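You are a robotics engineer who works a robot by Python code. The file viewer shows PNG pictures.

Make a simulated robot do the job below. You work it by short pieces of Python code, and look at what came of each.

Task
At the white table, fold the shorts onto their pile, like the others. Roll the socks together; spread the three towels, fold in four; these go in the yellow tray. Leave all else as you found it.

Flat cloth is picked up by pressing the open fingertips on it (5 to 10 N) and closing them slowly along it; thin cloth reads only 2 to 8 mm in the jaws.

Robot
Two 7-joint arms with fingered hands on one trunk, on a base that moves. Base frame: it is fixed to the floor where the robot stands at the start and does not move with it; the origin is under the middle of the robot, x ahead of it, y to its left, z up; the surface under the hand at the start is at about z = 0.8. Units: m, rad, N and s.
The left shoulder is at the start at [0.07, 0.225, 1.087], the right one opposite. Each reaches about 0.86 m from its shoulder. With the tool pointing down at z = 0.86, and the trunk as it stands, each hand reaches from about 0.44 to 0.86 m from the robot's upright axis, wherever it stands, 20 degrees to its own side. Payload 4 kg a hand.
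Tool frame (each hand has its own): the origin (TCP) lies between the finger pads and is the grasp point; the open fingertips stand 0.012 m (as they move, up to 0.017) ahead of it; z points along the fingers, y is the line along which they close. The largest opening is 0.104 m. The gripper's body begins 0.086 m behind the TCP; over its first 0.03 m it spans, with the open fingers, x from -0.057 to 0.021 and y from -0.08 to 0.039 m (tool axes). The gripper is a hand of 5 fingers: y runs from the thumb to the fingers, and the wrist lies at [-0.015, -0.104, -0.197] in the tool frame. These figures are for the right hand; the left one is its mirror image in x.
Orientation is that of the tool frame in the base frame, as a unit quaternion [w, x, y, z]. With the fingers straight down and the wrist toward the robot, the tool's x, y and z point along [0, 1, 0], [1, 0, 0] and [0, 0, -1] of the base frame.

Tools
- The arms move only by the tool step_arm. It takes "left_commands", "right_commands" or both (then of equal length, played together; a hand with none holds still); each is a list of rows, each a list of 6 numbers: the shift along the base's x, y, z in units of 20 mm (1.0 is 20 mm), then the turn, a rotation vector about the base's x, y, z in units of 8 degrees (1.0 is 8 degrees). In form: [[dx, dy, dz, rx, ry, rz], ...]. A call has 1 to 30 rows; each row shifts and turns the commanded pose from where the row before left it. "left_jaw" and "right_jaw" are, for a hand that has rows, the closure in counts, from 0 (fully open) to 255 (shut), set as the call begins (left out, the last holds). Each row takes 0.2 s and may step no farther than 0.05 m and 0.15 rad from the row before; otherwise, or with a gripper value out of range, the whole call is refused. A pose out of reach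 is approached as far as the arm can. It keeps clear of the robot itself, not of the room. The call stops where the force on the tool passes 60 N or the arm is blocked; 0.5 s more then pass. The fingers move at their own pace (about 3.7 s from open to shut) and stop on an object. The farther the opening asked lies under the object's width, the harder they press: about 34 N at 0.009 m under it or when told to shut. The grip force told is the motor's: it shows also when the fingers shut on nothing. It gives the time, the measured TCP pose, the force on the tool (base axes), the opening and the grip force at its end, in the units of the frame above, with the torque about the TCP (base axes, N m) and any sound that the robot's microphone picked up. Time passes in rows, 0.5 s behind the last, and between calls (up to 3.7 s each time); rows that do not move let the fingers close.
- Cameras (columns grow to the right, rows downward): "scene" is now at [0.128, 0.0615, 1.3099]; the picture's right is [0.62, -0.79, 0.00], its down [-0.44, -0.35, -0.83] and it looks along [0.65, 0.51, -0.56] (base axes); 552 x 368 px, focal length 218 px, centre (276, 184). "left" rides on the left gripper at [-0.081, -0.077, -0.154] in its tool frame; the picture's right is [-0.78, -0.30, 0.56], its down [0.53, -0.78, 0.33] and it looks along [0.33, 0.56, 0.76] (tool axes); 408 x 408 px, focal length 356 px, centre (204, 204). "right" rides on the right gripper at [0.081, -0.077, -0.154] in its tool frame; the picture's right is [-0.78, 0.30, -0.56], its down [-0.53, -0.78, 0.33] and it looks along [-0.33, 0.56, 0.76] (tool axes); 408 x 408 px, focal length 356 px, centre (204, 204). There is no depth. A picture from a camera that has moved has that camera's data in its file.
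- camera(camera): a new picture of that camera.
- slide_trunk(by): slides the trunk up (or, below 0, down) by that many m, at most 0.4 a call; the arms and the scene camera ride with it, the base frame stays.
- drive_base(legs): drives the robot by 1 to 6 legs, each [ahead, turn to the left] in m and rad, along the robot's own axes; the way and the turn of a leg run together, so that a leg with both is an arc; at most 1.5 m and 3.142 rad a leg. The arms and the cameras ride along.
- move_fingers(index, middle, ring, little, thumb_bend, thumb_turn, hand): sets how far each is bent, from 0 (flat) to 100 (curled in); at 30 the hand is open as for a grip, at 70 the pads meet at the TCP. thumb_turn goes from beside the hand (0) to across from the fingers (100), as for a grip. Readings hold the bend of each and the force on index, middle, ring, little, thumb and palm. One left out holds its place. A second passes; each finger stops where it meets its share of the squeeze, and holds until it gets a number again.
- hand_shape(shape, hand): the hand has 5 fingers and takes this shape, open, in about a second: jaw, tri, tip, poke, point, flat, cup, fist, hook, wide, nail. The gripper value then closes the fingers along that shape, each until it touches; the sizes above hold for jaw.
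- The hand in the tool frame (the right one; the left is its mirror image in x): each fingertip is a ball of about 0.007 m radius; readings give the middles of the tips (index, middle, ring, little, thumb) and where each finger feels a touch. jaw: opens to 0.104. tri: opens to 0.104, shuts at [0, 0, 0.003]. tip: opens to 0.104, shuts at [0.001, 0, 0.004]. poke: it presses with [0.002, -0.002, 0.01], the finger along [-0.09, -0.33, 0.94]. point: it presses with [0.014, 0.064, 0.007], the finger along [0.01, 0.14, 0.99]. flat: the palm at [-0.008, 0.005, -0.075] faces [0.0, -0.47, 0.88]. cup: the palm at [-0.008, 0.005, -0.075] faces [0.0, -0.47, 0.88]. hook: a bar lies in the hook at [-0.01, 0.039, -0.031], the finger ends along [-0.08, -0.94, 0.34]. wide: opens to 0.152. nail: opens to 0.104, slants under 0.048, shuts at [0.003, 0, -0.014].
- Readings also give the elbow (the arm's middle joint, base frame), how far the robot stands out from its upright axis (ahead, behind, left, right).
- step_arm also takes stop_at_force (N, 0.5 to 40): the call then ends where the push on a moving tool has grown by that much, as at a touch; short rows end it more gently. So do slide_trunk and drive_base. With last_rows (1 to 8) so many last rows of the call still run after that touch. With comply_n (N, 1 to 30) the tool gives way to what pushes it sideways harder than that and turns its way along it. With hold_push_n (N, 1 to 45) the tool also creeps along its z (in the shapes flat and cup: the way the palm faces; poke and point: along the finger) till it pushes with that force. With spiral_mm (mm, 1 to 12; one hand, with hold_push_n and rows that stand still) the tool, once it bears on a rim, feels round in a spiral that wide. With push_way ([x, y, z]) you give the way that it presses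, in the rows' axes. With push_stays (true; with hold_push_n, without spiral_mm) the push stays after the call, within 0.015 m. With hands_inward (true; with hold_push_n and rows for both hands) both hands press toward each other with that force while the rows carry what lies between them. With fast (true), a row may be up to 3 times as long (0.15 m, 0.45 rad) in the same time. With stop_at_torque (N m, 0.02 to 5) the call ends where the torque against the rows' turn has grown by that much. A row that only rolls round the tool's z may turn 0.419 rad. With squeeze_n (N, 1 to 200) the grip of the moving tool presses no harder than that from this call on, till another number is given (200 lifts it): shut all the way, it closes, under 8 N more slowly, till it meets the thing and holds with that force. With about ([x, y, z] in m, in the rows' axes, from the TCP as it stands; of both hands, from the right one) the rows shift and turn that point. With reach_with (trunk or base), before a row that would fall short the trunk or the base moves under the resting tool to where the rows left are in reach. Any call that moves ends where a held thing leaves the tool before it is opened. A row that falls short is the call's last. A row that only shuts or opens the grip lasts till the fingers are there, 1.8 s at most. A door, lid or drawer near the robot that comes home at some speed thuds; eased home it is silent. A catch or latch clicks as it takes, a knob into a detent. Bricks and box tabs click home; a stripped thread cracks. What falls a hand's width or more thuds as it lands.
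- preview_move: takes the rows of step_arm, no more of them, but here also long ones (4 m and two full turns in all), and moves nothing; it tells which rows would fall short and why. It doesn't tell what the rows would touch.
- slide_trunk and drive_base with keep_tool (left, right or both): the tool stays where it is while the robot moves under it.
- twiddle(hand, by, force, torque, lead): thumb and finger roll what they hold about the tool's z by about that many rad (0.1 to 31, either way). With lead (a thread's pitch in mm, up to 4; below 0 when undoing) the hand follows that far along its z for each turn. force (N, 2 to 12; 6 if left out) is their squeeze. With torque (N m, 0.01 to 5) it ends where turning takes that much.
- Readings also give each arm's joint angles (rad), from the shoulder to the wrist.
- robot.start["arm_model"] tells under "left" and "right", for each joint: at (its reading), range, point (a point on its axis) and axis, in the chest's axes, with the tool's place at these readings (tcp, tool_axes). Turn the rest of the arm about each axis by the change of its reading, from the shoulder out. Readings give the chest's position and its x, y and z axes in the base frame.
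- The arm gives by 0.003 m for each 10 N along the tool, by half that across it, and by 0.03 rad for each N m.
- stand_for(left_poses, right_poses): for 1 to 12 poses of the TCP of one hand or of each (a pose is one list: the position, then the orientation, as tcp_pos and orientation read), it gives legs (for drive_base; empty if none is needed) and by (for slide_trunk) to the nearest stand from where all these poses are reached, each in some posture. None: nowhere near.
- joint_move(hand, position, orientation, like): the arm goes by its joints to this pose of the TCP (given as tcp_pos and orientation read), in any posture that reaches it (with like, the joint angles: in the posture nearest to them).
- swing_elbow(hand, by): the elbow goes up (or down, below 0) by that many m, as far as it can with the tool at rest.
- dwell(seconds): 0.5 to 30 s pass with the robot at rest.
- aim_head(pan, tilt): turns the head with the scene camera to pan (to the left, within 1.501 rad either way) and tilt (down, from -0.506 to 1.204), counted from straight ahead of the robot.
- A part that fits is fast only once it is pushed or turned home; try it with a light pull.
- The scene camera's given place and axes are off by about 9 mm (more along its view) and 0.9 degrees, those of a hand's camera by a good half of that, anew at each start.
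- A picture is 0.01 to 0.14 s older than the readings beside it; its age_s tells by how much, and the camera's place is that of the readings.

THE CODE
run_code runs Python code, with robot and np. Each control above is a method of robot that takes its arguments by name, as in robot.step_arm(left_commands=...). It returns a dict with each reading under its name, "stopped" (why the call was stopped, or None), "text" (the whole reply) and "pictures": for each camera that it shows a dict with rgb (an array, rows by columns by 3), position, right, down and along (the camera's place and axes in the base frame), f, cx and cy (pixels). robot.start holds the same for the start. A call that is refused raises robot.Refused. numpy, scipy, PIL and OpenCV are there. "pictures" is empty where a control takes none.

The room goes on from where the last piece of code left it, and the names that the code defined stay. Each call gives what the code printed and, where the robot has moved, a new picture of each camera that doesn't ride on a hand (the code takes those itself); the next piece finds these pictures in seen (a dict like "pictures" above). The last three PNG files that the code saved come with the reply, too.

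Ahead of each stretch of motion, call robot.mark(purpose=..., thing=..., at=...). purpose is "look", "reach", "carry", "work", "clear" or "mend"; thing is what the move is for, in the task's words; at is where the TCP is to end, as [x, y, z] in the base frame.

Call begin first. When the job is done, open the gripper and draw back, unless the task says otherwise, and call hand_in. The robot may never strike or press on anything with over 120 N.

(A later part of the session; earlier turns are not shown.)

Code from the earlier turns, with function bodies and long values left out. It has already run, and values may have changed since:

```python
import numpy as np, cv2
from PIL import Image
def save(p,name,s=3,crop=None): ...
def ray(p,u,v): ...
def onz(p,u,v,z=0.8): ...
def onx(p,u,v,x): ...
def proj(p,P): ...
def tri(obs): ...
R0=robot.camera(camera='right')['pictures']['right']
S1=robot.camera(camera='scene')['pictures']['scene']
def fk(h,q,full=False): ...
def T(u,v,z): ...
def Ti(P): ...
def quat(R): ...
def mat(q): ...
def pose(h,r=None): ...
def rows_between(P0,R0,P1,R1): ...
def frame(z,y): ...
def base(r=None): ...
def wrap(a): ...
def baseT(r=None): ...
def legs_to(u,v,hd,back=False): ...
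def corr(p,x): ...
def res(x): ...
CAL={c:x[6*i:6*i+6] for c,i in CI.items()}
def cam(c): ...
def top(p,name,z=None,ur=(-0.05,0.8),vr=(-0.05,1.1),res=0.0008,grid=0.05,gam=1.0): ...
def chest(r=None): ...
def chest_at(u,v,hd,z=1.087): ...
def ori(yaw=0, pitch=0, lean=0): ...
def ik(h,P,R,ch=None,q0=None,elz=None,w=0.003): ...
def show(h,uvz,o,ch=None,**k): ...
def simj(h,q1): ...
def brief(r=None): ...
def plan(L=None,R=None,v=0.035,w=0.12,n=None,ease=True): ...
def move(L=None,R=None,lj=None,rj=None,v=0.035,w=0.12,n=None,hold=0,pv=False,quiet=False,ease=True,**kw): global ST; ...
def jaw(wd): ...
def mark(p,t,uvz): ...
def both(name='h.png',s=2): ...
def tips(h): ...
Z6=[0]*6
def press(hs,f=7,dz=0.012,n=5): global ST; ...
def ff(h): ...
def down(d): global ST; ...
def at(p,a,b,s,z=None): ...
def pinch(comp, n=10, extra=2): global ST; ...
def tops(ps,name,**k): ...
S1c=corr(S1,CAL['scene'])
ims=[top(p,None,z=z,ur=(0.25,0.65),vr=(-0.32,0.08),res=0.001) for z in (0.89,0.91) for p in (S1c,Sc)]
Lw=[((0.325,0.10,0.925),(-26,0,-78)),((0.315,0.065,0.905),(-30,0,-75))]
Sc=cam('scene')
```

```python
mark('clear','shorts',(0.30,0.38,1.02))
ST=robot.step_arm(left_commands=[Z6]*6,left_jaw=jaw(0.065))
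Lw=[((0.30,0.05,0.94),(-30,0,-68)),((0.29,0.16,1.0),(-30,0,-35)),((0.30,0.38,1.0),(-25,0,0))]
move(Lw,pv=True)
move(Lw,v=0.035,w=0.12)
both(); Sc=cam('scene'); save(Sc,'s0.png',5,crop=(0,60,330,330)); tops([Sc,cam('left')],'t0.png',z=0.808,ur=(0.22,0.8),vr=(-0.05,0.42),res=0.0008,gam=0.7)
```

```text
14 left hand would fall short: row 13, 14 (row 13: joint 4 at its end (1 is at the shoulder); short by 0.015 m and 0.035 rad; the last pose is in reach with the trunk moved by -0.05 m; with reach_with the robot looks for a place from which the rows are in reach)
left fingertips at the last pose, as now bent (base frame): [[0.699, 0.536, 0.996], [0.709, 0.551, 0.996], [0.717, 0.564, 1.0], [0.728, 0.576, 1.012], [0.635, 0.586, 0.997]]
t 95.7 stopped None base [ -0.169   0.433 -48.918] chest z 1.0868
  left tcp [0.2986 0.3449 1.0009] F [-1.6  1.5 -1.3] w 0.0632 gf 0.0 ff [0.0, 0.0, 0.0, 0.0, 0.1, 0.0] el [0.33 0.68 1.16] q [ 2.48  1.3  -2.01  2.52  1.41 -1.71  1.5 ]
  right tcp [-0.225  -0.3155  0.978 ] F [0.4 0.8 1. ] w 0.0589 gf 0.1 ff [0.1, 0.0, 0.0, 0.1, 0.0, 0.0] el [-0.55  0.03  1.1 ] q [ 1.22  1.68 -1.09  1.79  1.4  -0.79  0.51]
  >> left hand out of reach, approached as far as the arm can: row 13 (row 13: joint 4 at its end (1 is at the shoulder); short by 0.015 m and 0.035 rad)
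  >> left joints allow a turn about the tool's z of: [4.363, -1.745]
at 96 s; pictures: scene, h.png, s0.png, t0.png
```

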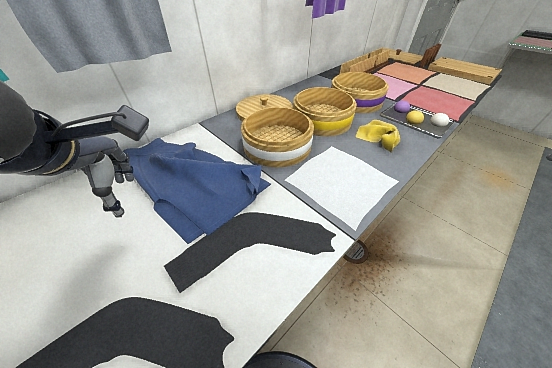

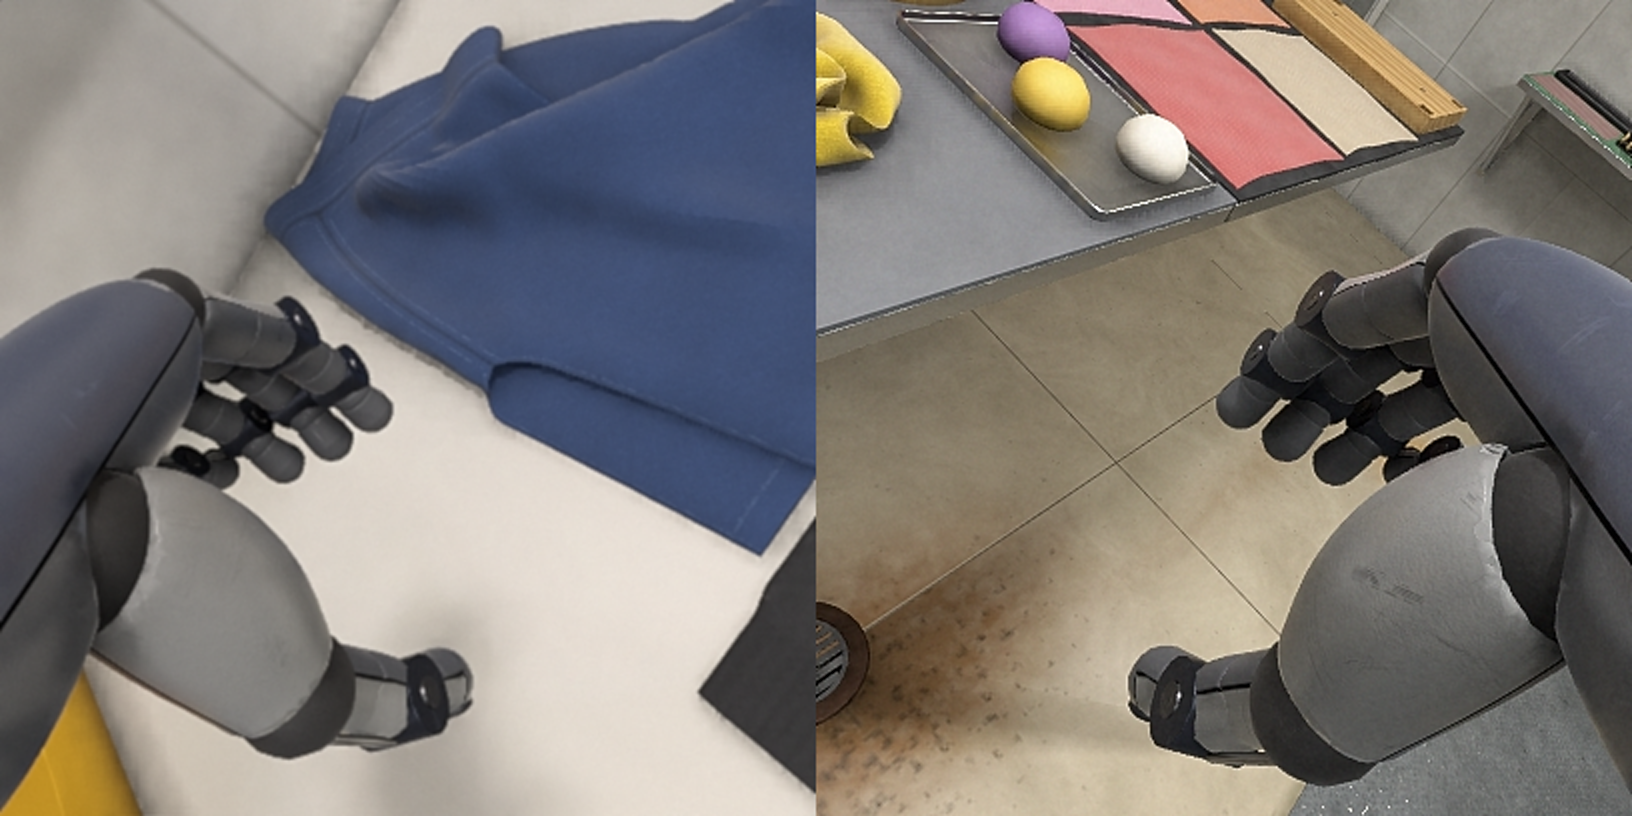

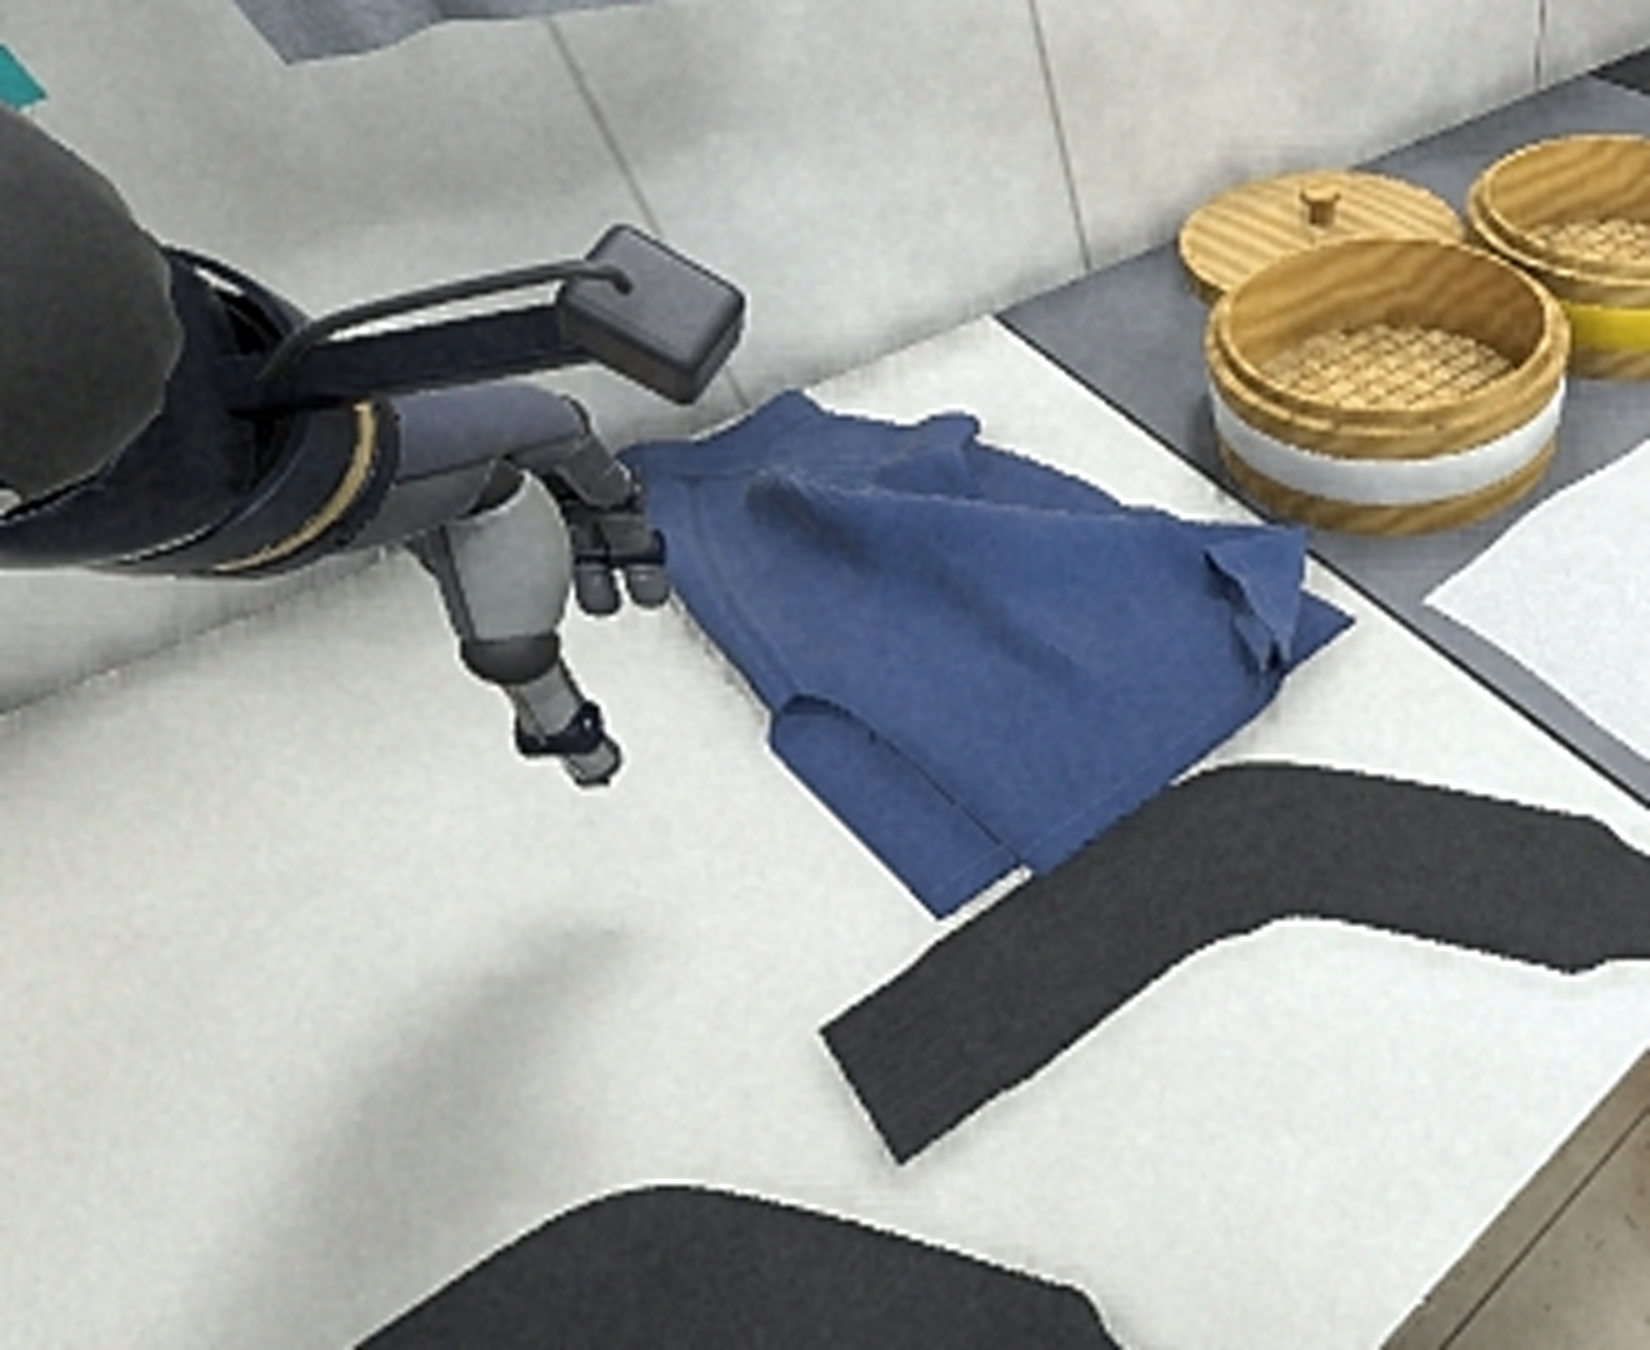

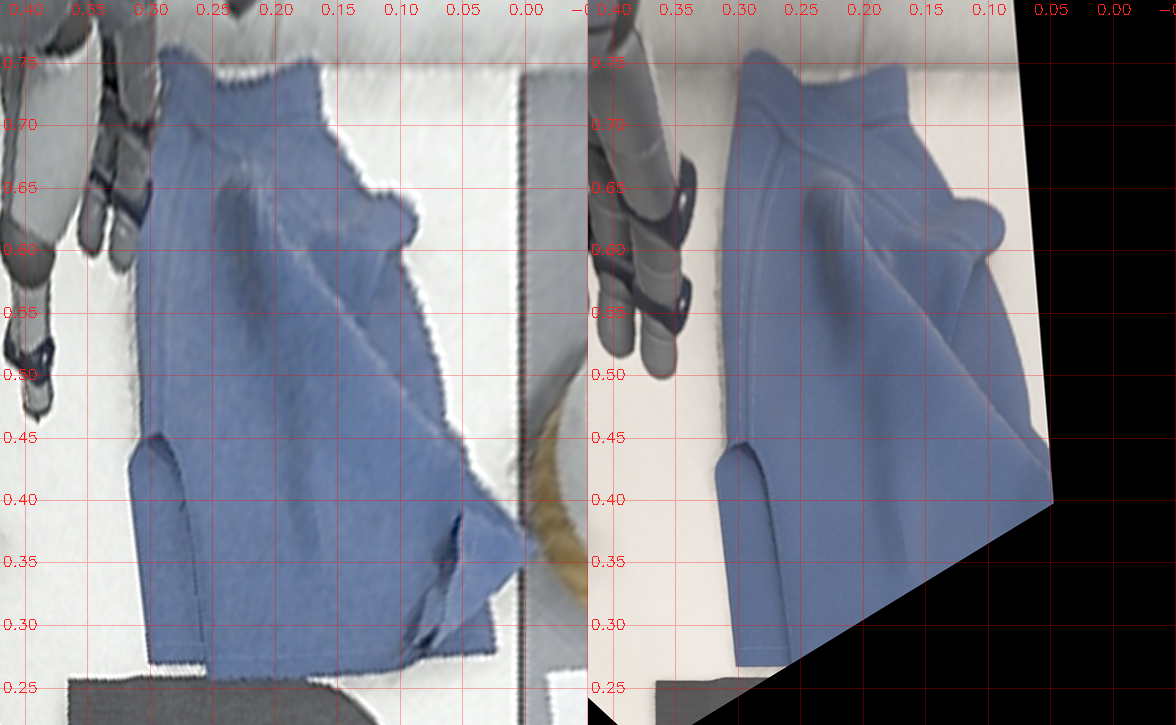

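```python
mark('mend','shorts',(0.62,0.10,0.815))
ST=robot.drive_base(legs=[[0,float(np.radians(59))]]); brief()
move(R=[((0.55,0.075,0.89),(0,5,0))],rj=jaw(0.06))
both(); Sc=cam('scene'); save(Sc,'s0.png',3); tops([Sc,cam('right')],'t0.png',z=0.812,ur=(0.42,0.8),vr=(0.0,0.36),res=0.0005,gam=0.7)
```

```text
t 99.3 stopped None base [-0.169  0.435 10.842] chest z 1.0868
  left tcp [0.1402 0.792  1.0017] F [-0.   0.2 -0.3] w 0.0632 gf 0.3 ff [0.0, 0.1, 0.0, 0.0, 0.0, 0.1] el [-0.12  0.99  1.17] q [ 2.46  1.26 -2.02  2.49  1.4  -1.69  1.5 ]
  right tcp [0.4432 0.0049 0.9799] F [-0.5  0.2  2. ] w 0.0589 gf 0.1 ff [0.0, 0.1, 0.0, 0.1, 0.0, 0.1] el [-0.  -0.1  1.1] q [ 1.21  1.65 -1.09  1.74  1.4  -0.79  0.5 ]
t 101.6 stopped None base [-0.169  0.435 10.842] chest z 1.0868
  left tcp [0.1402 0.7925 1.0014] F [-0.5  0.3 -0.4] w 0.0632 gf 0.2 ff [0.1, 0.1, 0.1, 0.0, 0.0, 0.1] el [-0.12  0.99  1.17] q [ 2.46  1.26 -2.02  2.49  1.4  -1.69  1.5 ]
  right tcp [0.5498 0.0749 0.8903] F [-2.7 -1.8  2.6] w 0.0589 gf 0.0 ff [0.0, 0.0, 0.0, 0.0, 0.1, 0.0] el [ 0.14 -0.03  1.04] q [ 1.23  1.13 -1.11  1.36  1.1  -1.01  0.44]
  >> right joints allow a turn about the tool's z of: [2.094, -1.222]
at 102 s; pictures: scene, h.png, s0.png, t0.png
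```

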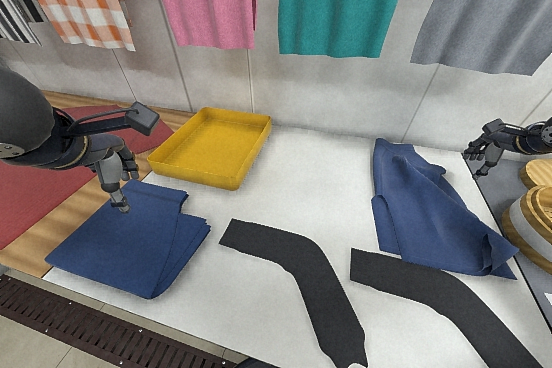

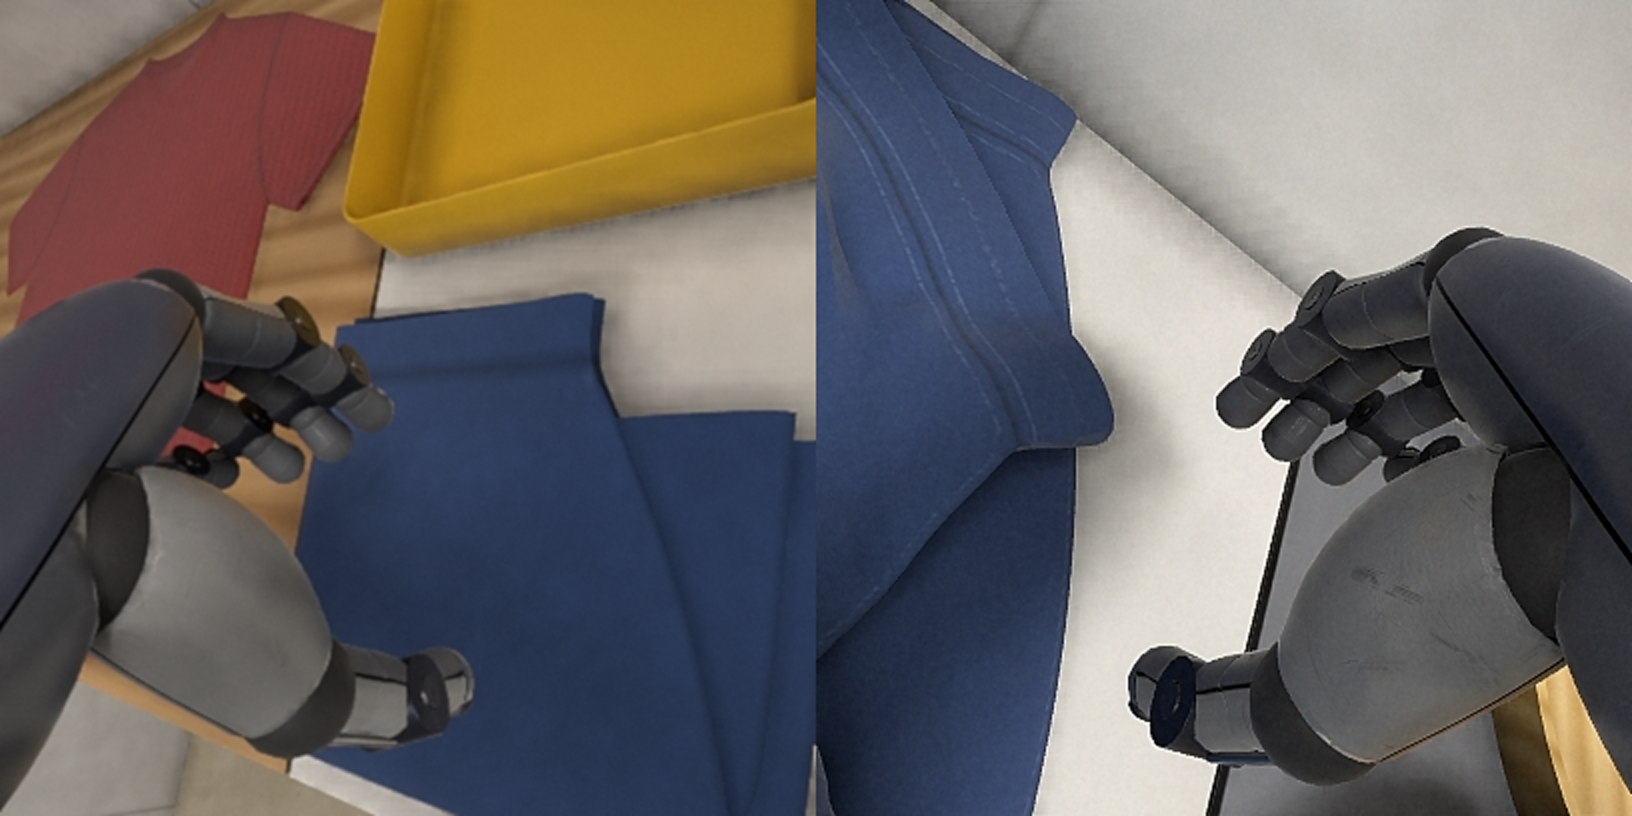

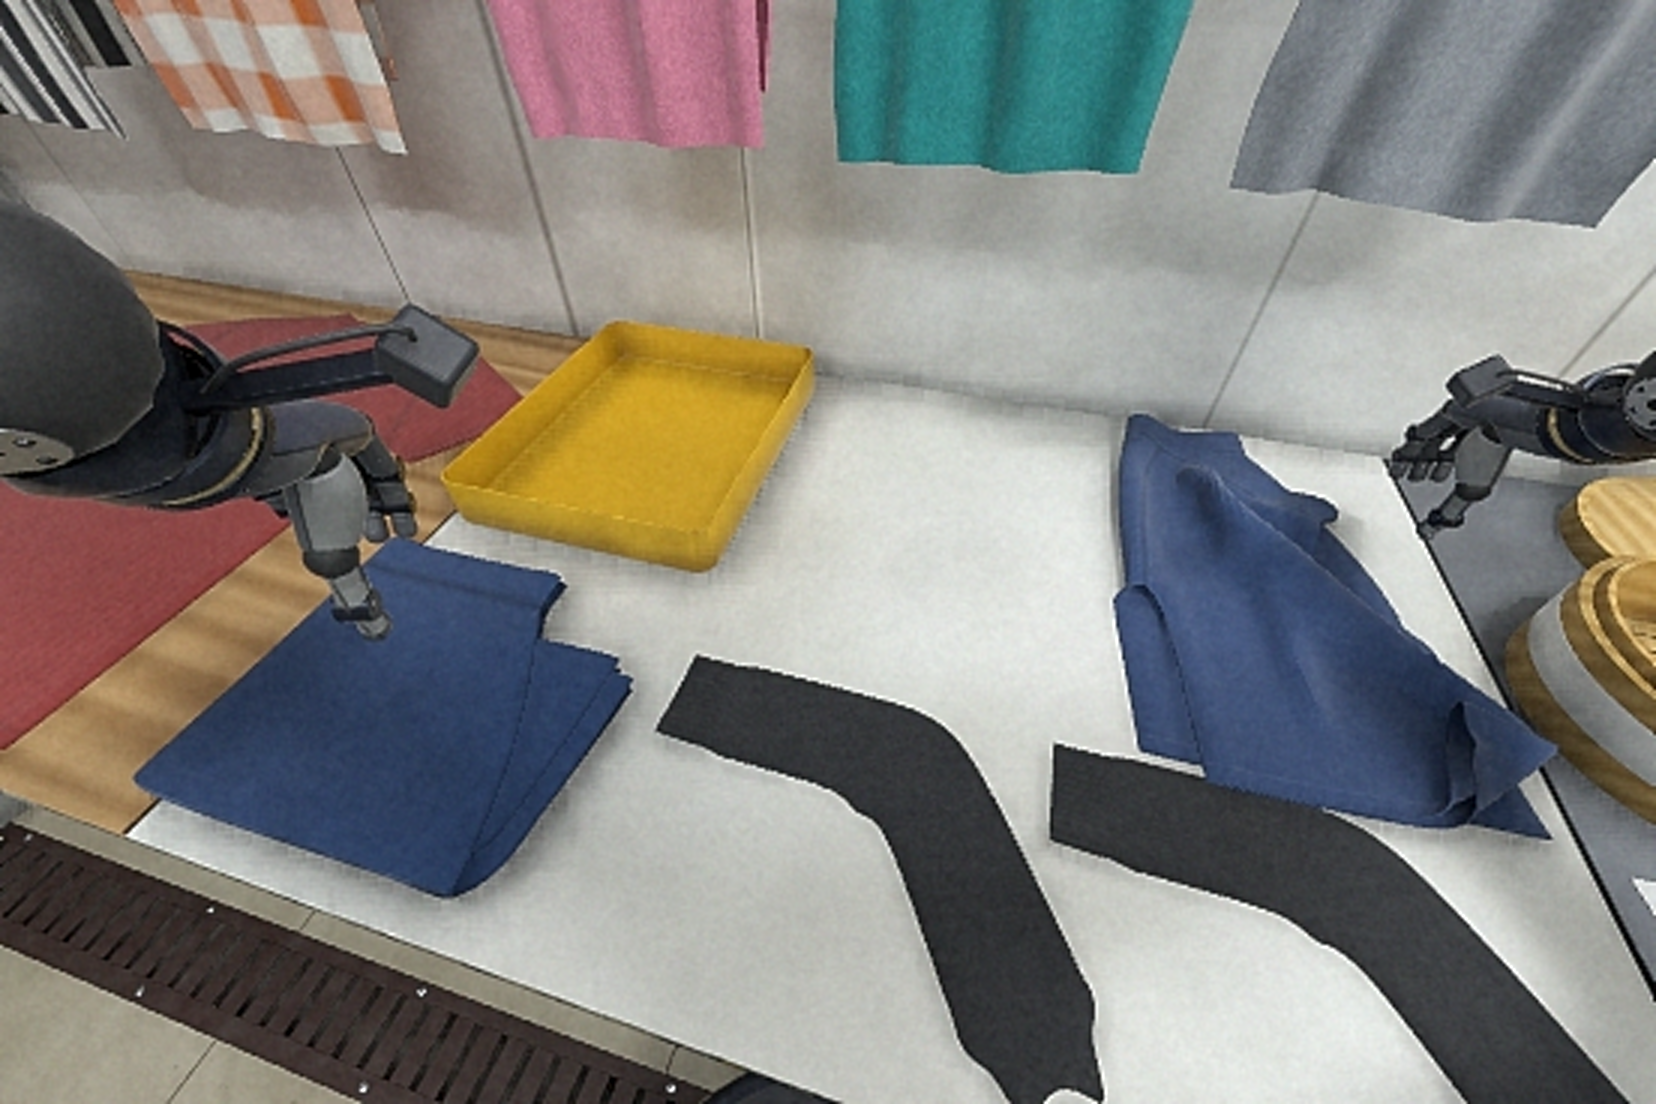

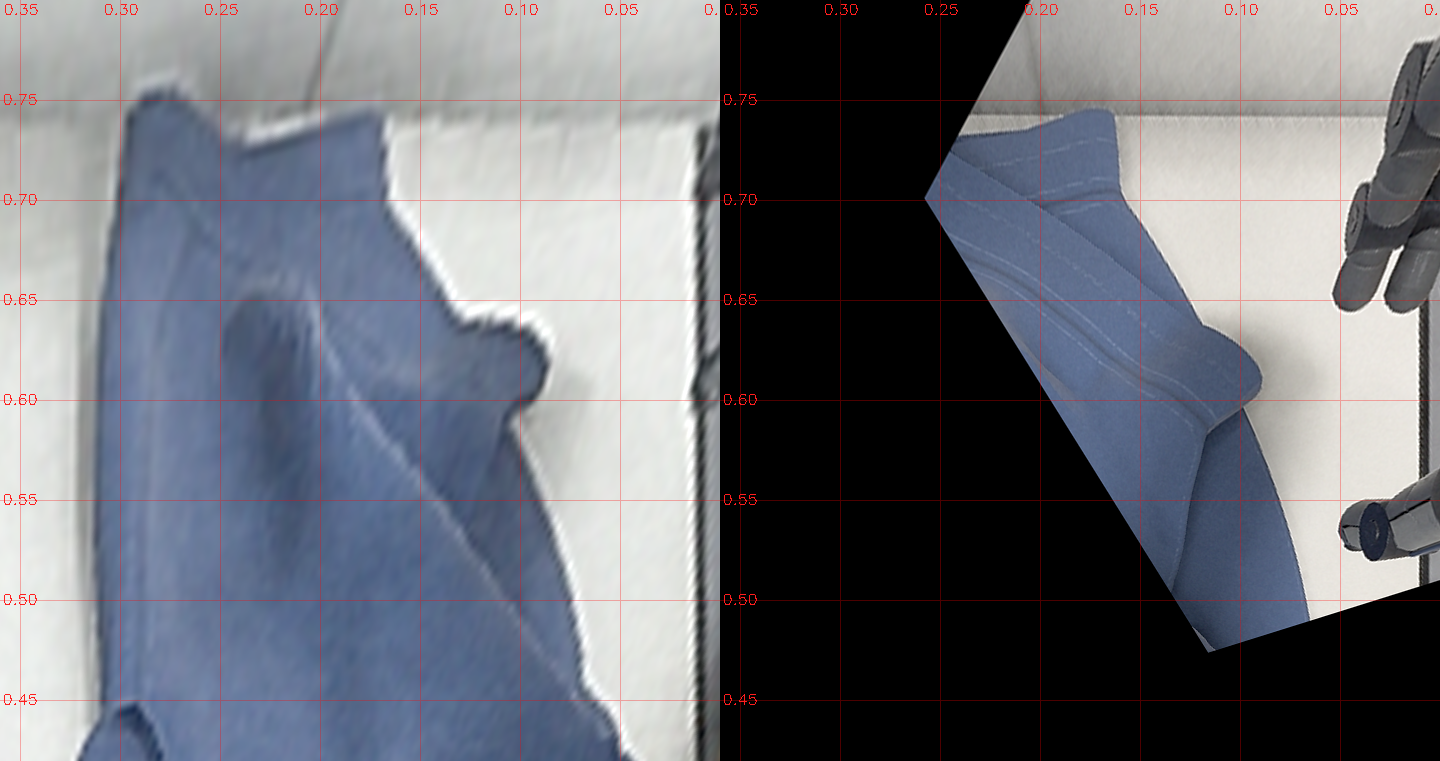

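```python
Rc=cam('right')
X,e=tri([(Sc,1337/3,515/3),(Rc,(1108-816)/2,438/2)]);print(Ti(X).round(3),e)
save(Sc,'s0.png',12,crop=(360,130,530,290))
```

```text
[0.605 0.091 0.816] [array([0.2, 0.1]), array([-0.3, -0.9])]
at 102 s; pictures: none, as the robot has not moved
```

```python
mark('mend','shorts',(0.618,0.106,0.827))
move(R=[((0.58,0.095,0.845),(5,30,0)),((0.592,0.100,0.829),(8,33,0)),((0.620,0.106,0.827),None)],rj=jaw(0.045),v=0.015)
print(tips('right').round(3)); both()
```

```text
t 103.9 stopped None base [-0.169  0.435 10.842] chest z 1.0864
  left tcp [0.1396 0.7926 1.0015] F [-0.3  0.5  0. ] w 0.0632 gf 0.1 ff [0.1, 0.0, 0.0, 0.0, 0.0, 0.1] el [-0.12  0.99  1.17] q [ 2.46  1.26 -2.02  2.49  1.4  -1.69  1.5 ]
  right tcp [0.6198 0.1062 0.8294] F [-3.6 -0.9  6.2] w 0.0434 gf 0.1 ff [0.0, 0.0, 0.1, 0.1, 0.0, 0.0] el [ 0.14 -0.02  0.99] q [ 0.98  1.05 -1.15  1.25  0.51 -0.27  0.87]
  >> right joints allow a turn about the tool's z of: [2.618, -0.175]
[[0.645 0.116 0.842]
 [0.649 0.099 0.843]
 [0.649 0.083 0.845]
 [0.646 0.068 0.858]
 [0.596 0.102 0.811]]
at 104 s; pictures: scene, h.png
```

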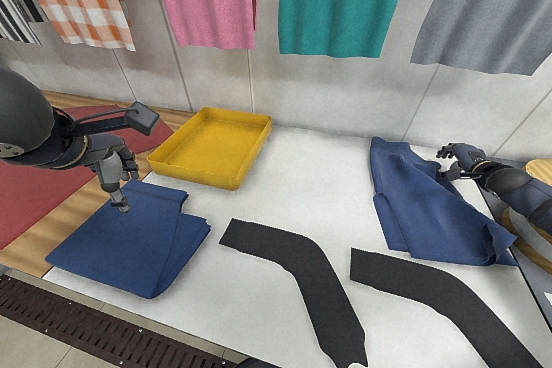

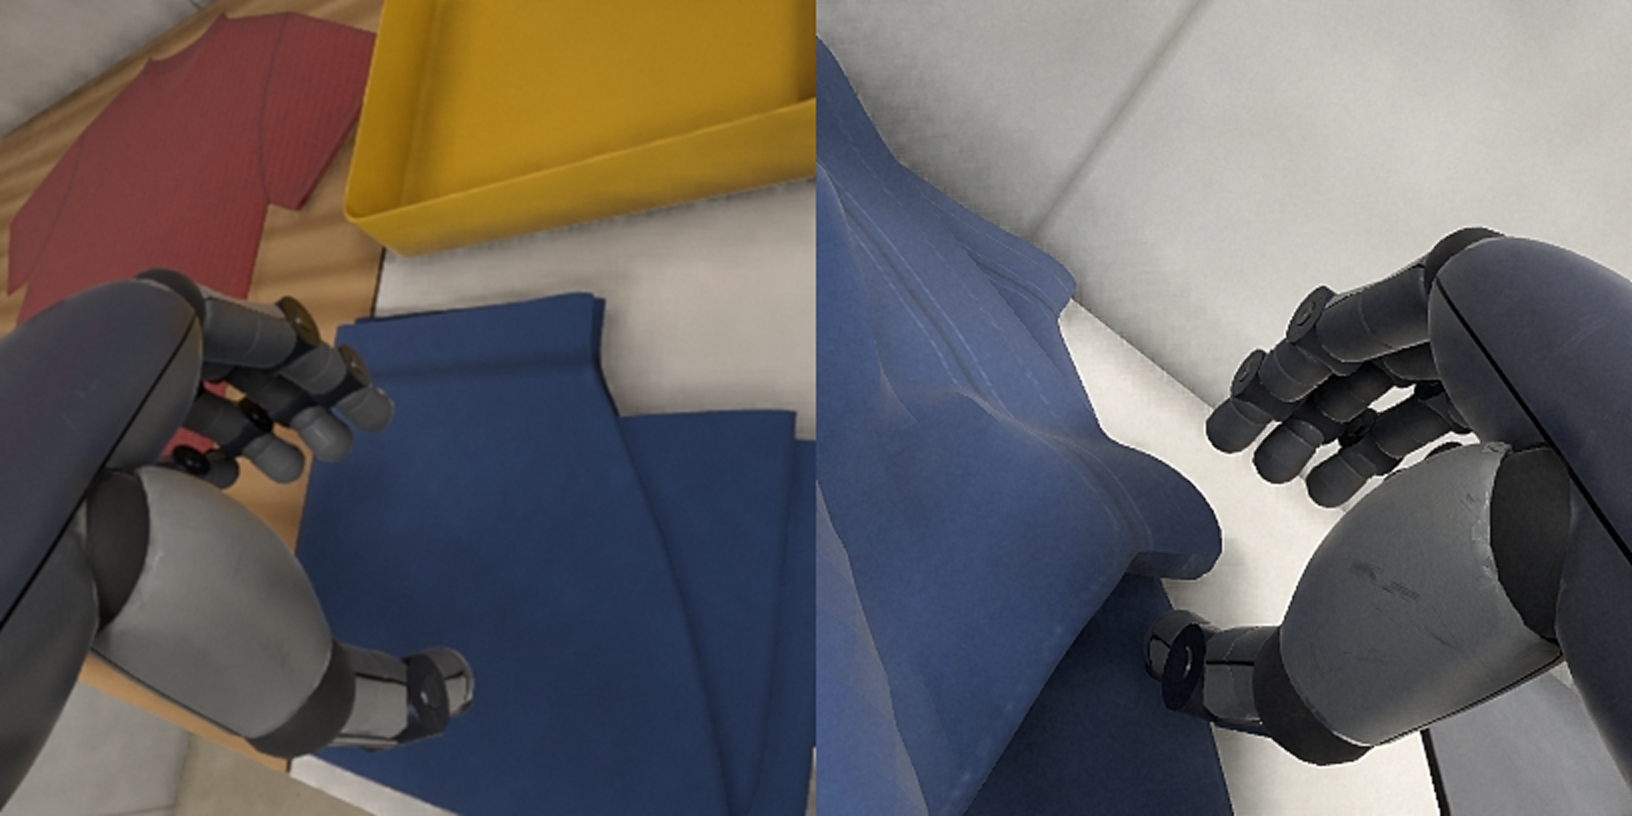

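```python
Rc=cam('right');Sc=cam('scene')
for z in (0.815,0.822): print(z,[at(Rc,a-816,b,2,z) for a,b in [(1200,577),(1128,570),(1221,540),(1110,437),(1080,635)]])
tops([Sc,Rc],'t0.png',z=0.812,ur=(0.25,0.8),vr=(-0.03,0.36),res=0.0006,gam=0.7)
```

```text
0.815 [array([0.619, 0.103, 0.815]), array([0.605, 0.122, 0.815]), array([0.641, 0.098, 0.815]), array([0.651, 0.139, 0.815]), array([0.579, 0.128, 0.815])]
0.822 [array([0.608, 0.107, 0.822]), array([0.595, 0.125, 0.822]), array([0.628, 0.103, 0.822]), array([0.638, 0.14 , 0.822]), array([0.571, 0.13 , 0.822])]
at 104 s; pictures: t0.png
```

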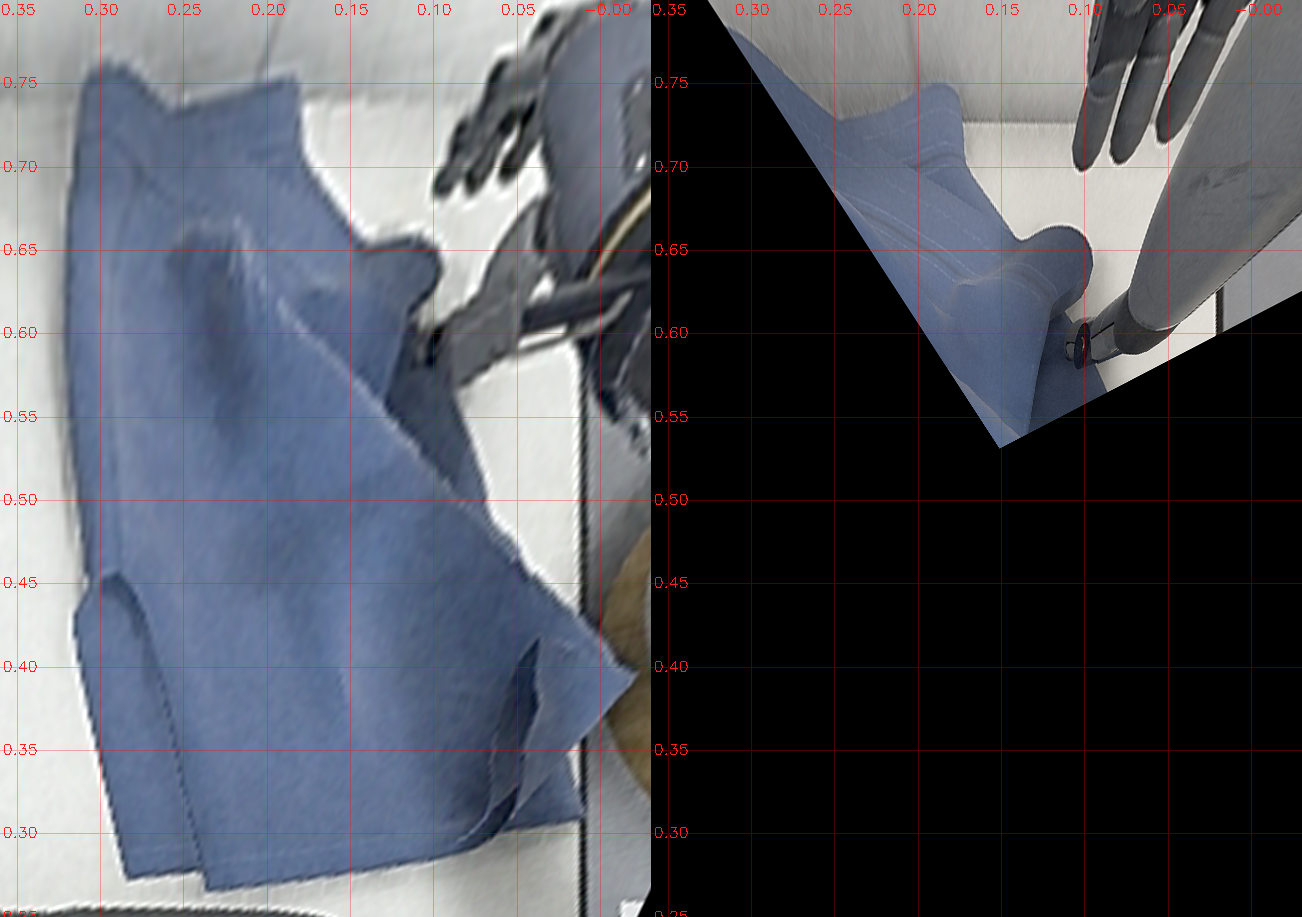

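```python
move(R=[((0.6198,0.107,0.8365),None),((0.625,0.128,0.8365),None),((0.637,0.136,0.8365),None)],v=0.007)
print(tips('right').round(3)); both()
```

```text
t 105.9 stopped None base [-0.169  0.435 10.842] chest z 1.0864
  left tcp [0.1402 0.7925 1.0015] F [-0.2  0.3  0. ] w 0.0632 gf 0.1 ff [0.0, 0.0, 0.0, 0.0, 0.1, 0.1] el [-0.12  0.99  1.17] q [ 2.46  1.26 -2.02  2.49  1.4  -1.69  1.5 ]
  right tcp [0.6374 0.1357 0.834 ] F [-1.6  0.7  3. ] w 0.0434 gf 0.1 ff [0.0, 0.1, 0.0, 0.0, 0.0, 0.0] el [0.16 0.   0.98] q [ 1.01  0.96 -1.13  1.21  0.5  -0.32  0.85]
  >> right joints allow a turn about the tool's z of: [2.269, -0.175]
[[0.663 0.146 0.846]
 [0.666 0.129 0.847]
 [0.666 0.112 0.85 ]
 [0.663 0.097 0.863]
 [0.613 0.133 0.814]]
at 106 s; pictures: scene, h.png
```

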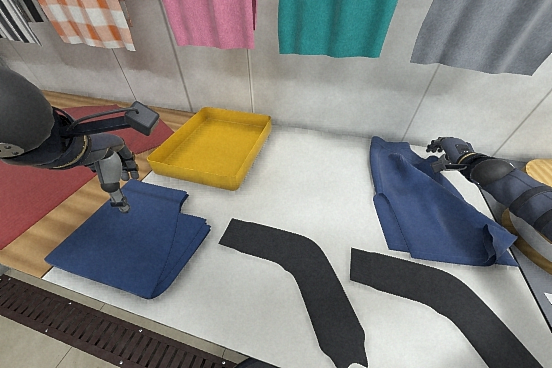

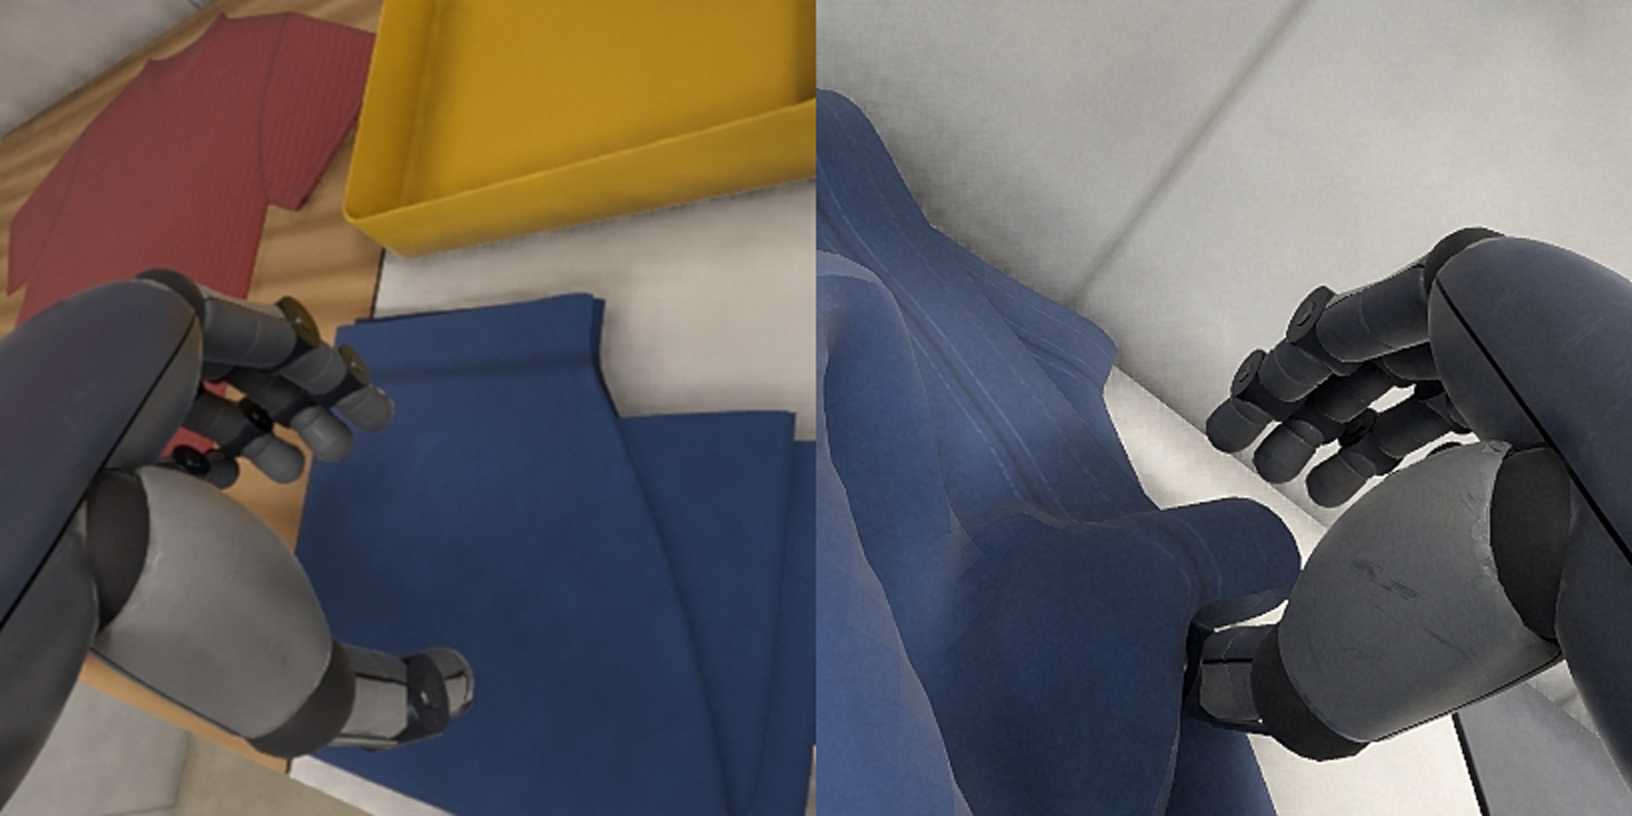

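```python
ST=robot.step_arm(right_commands=[Z6]*8,right_jaw=255); brief(); both('h0.png')
Rw=[((0.67,0.14,0.85),(14,35,0)),((0.712,0.148,0.85),(22,40,0))]
Lw=[((0.22,0.62,0.97),(-5,10,0)),((0.32,0.42,0.93),(-15,25,0))]
move(Lw,Rw,pv=True)
mark('mend','shorts',(0.712,0.148,0.85))
move(Lw,Rw,v=0.035,lj=jaw(0.045)); both(); Sc=cam('scene'); tops([Sc,cam('left')],'t0.png',z=0.812,ur=(0.25,0.8),vr=(-0.03,0.36),res=0.0006,gam=0.7)
```

```text
t 109.6 stopped None base [-0.169  0.435 10.842] chest z 1.0864
  left tcp [0.1402 0.7925 1.0014] F [-0.3  0.3 -0.2] w 0.0632 gf 0.1 ff [0.0, 0.0, 0.0, 0.0, 0.1, 0.1] el [-0.12  0.99  1.17] q [ 2.46  1.26 -2.02  2.49  1.4  -1.69  1.5 ]
  right tcp [0.6373 0.1356 0.8339] F [-1.6  0.7  3. ] w 0.0 gf 34.2 ff [0.0, 0.0, 0.0, 0.0, 0.1, 0.1] el [0.16 0.   0.98] q [ 1.01  0.96 -1.13  1.21  0.49 -0.32  0.85]
  >> right joints allow a turn about the tool's z of: [2.269, -0.175]
14 left hand would fall short: row 2, 3, 4 (row 2: joint 4 at its end (1 is at the shoulder); short by 0.03 m and 0.122 rad; another posture of the arm reaches the last pose; with reach_with the robot looks for a place from which the rows are in reach)
left fingertips at the last pose, as now bent (base frame): [[0.729, 0.578, 0.943], [0.736, 0.594, 0.943], [0.741, 0.609, 0.946], [0.744, 0.624, 0.958], [0.664, 0.613, 0.91]]
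right fingertips at the last pose, as now bent (base frame): [[1.045, 0.281, 0.849], [1.049, 0.261, 0.848], [1.049, 0.246, 0.85], [1.047, 0.229, 0.86], [1.042, 0.27, 0.845]]
t 111.3 stopped None base [-0.169  0.435 10.842] chest z 1.0864
  left tcp [0.1505 0.7788 0.9998] F [-0.5 -0.8 -0.5] w 0.045 gf 0.0 ff [0.0, 0.1, 0.1, 0.0, 0.0, 0.1] el [-0.11  0.98  1.18] q [ 2.43  1.22 -2.    2.49  1.4  -1.64  1.51]
  right tcp [0.645  0.1371 0.8395] F [0.4 0.5 2.1] w 0.0 gf 34.1 ff [0.0, 0.0, 0.1, 0.0, 0.1, 0.0] el [0.17 0.   0.99] q [ 1.07  0.96 -1.2   1.16  0.6  -0.27  0.79]
  >> left hand out of reach, approached as far as the arm can: row 2 (row 2: joint 4 at its end (1 is at the shoulder); short by 0.03 m and 0.122 rad)
  >> left joints allow a turn about the tool's z of: [4.363, -1.745]
  >> right joints allow a turn about the tool's z of: [2.269, 0.0]
at 111 s; pictures: scene, h0.png, h.png, t0.png
```

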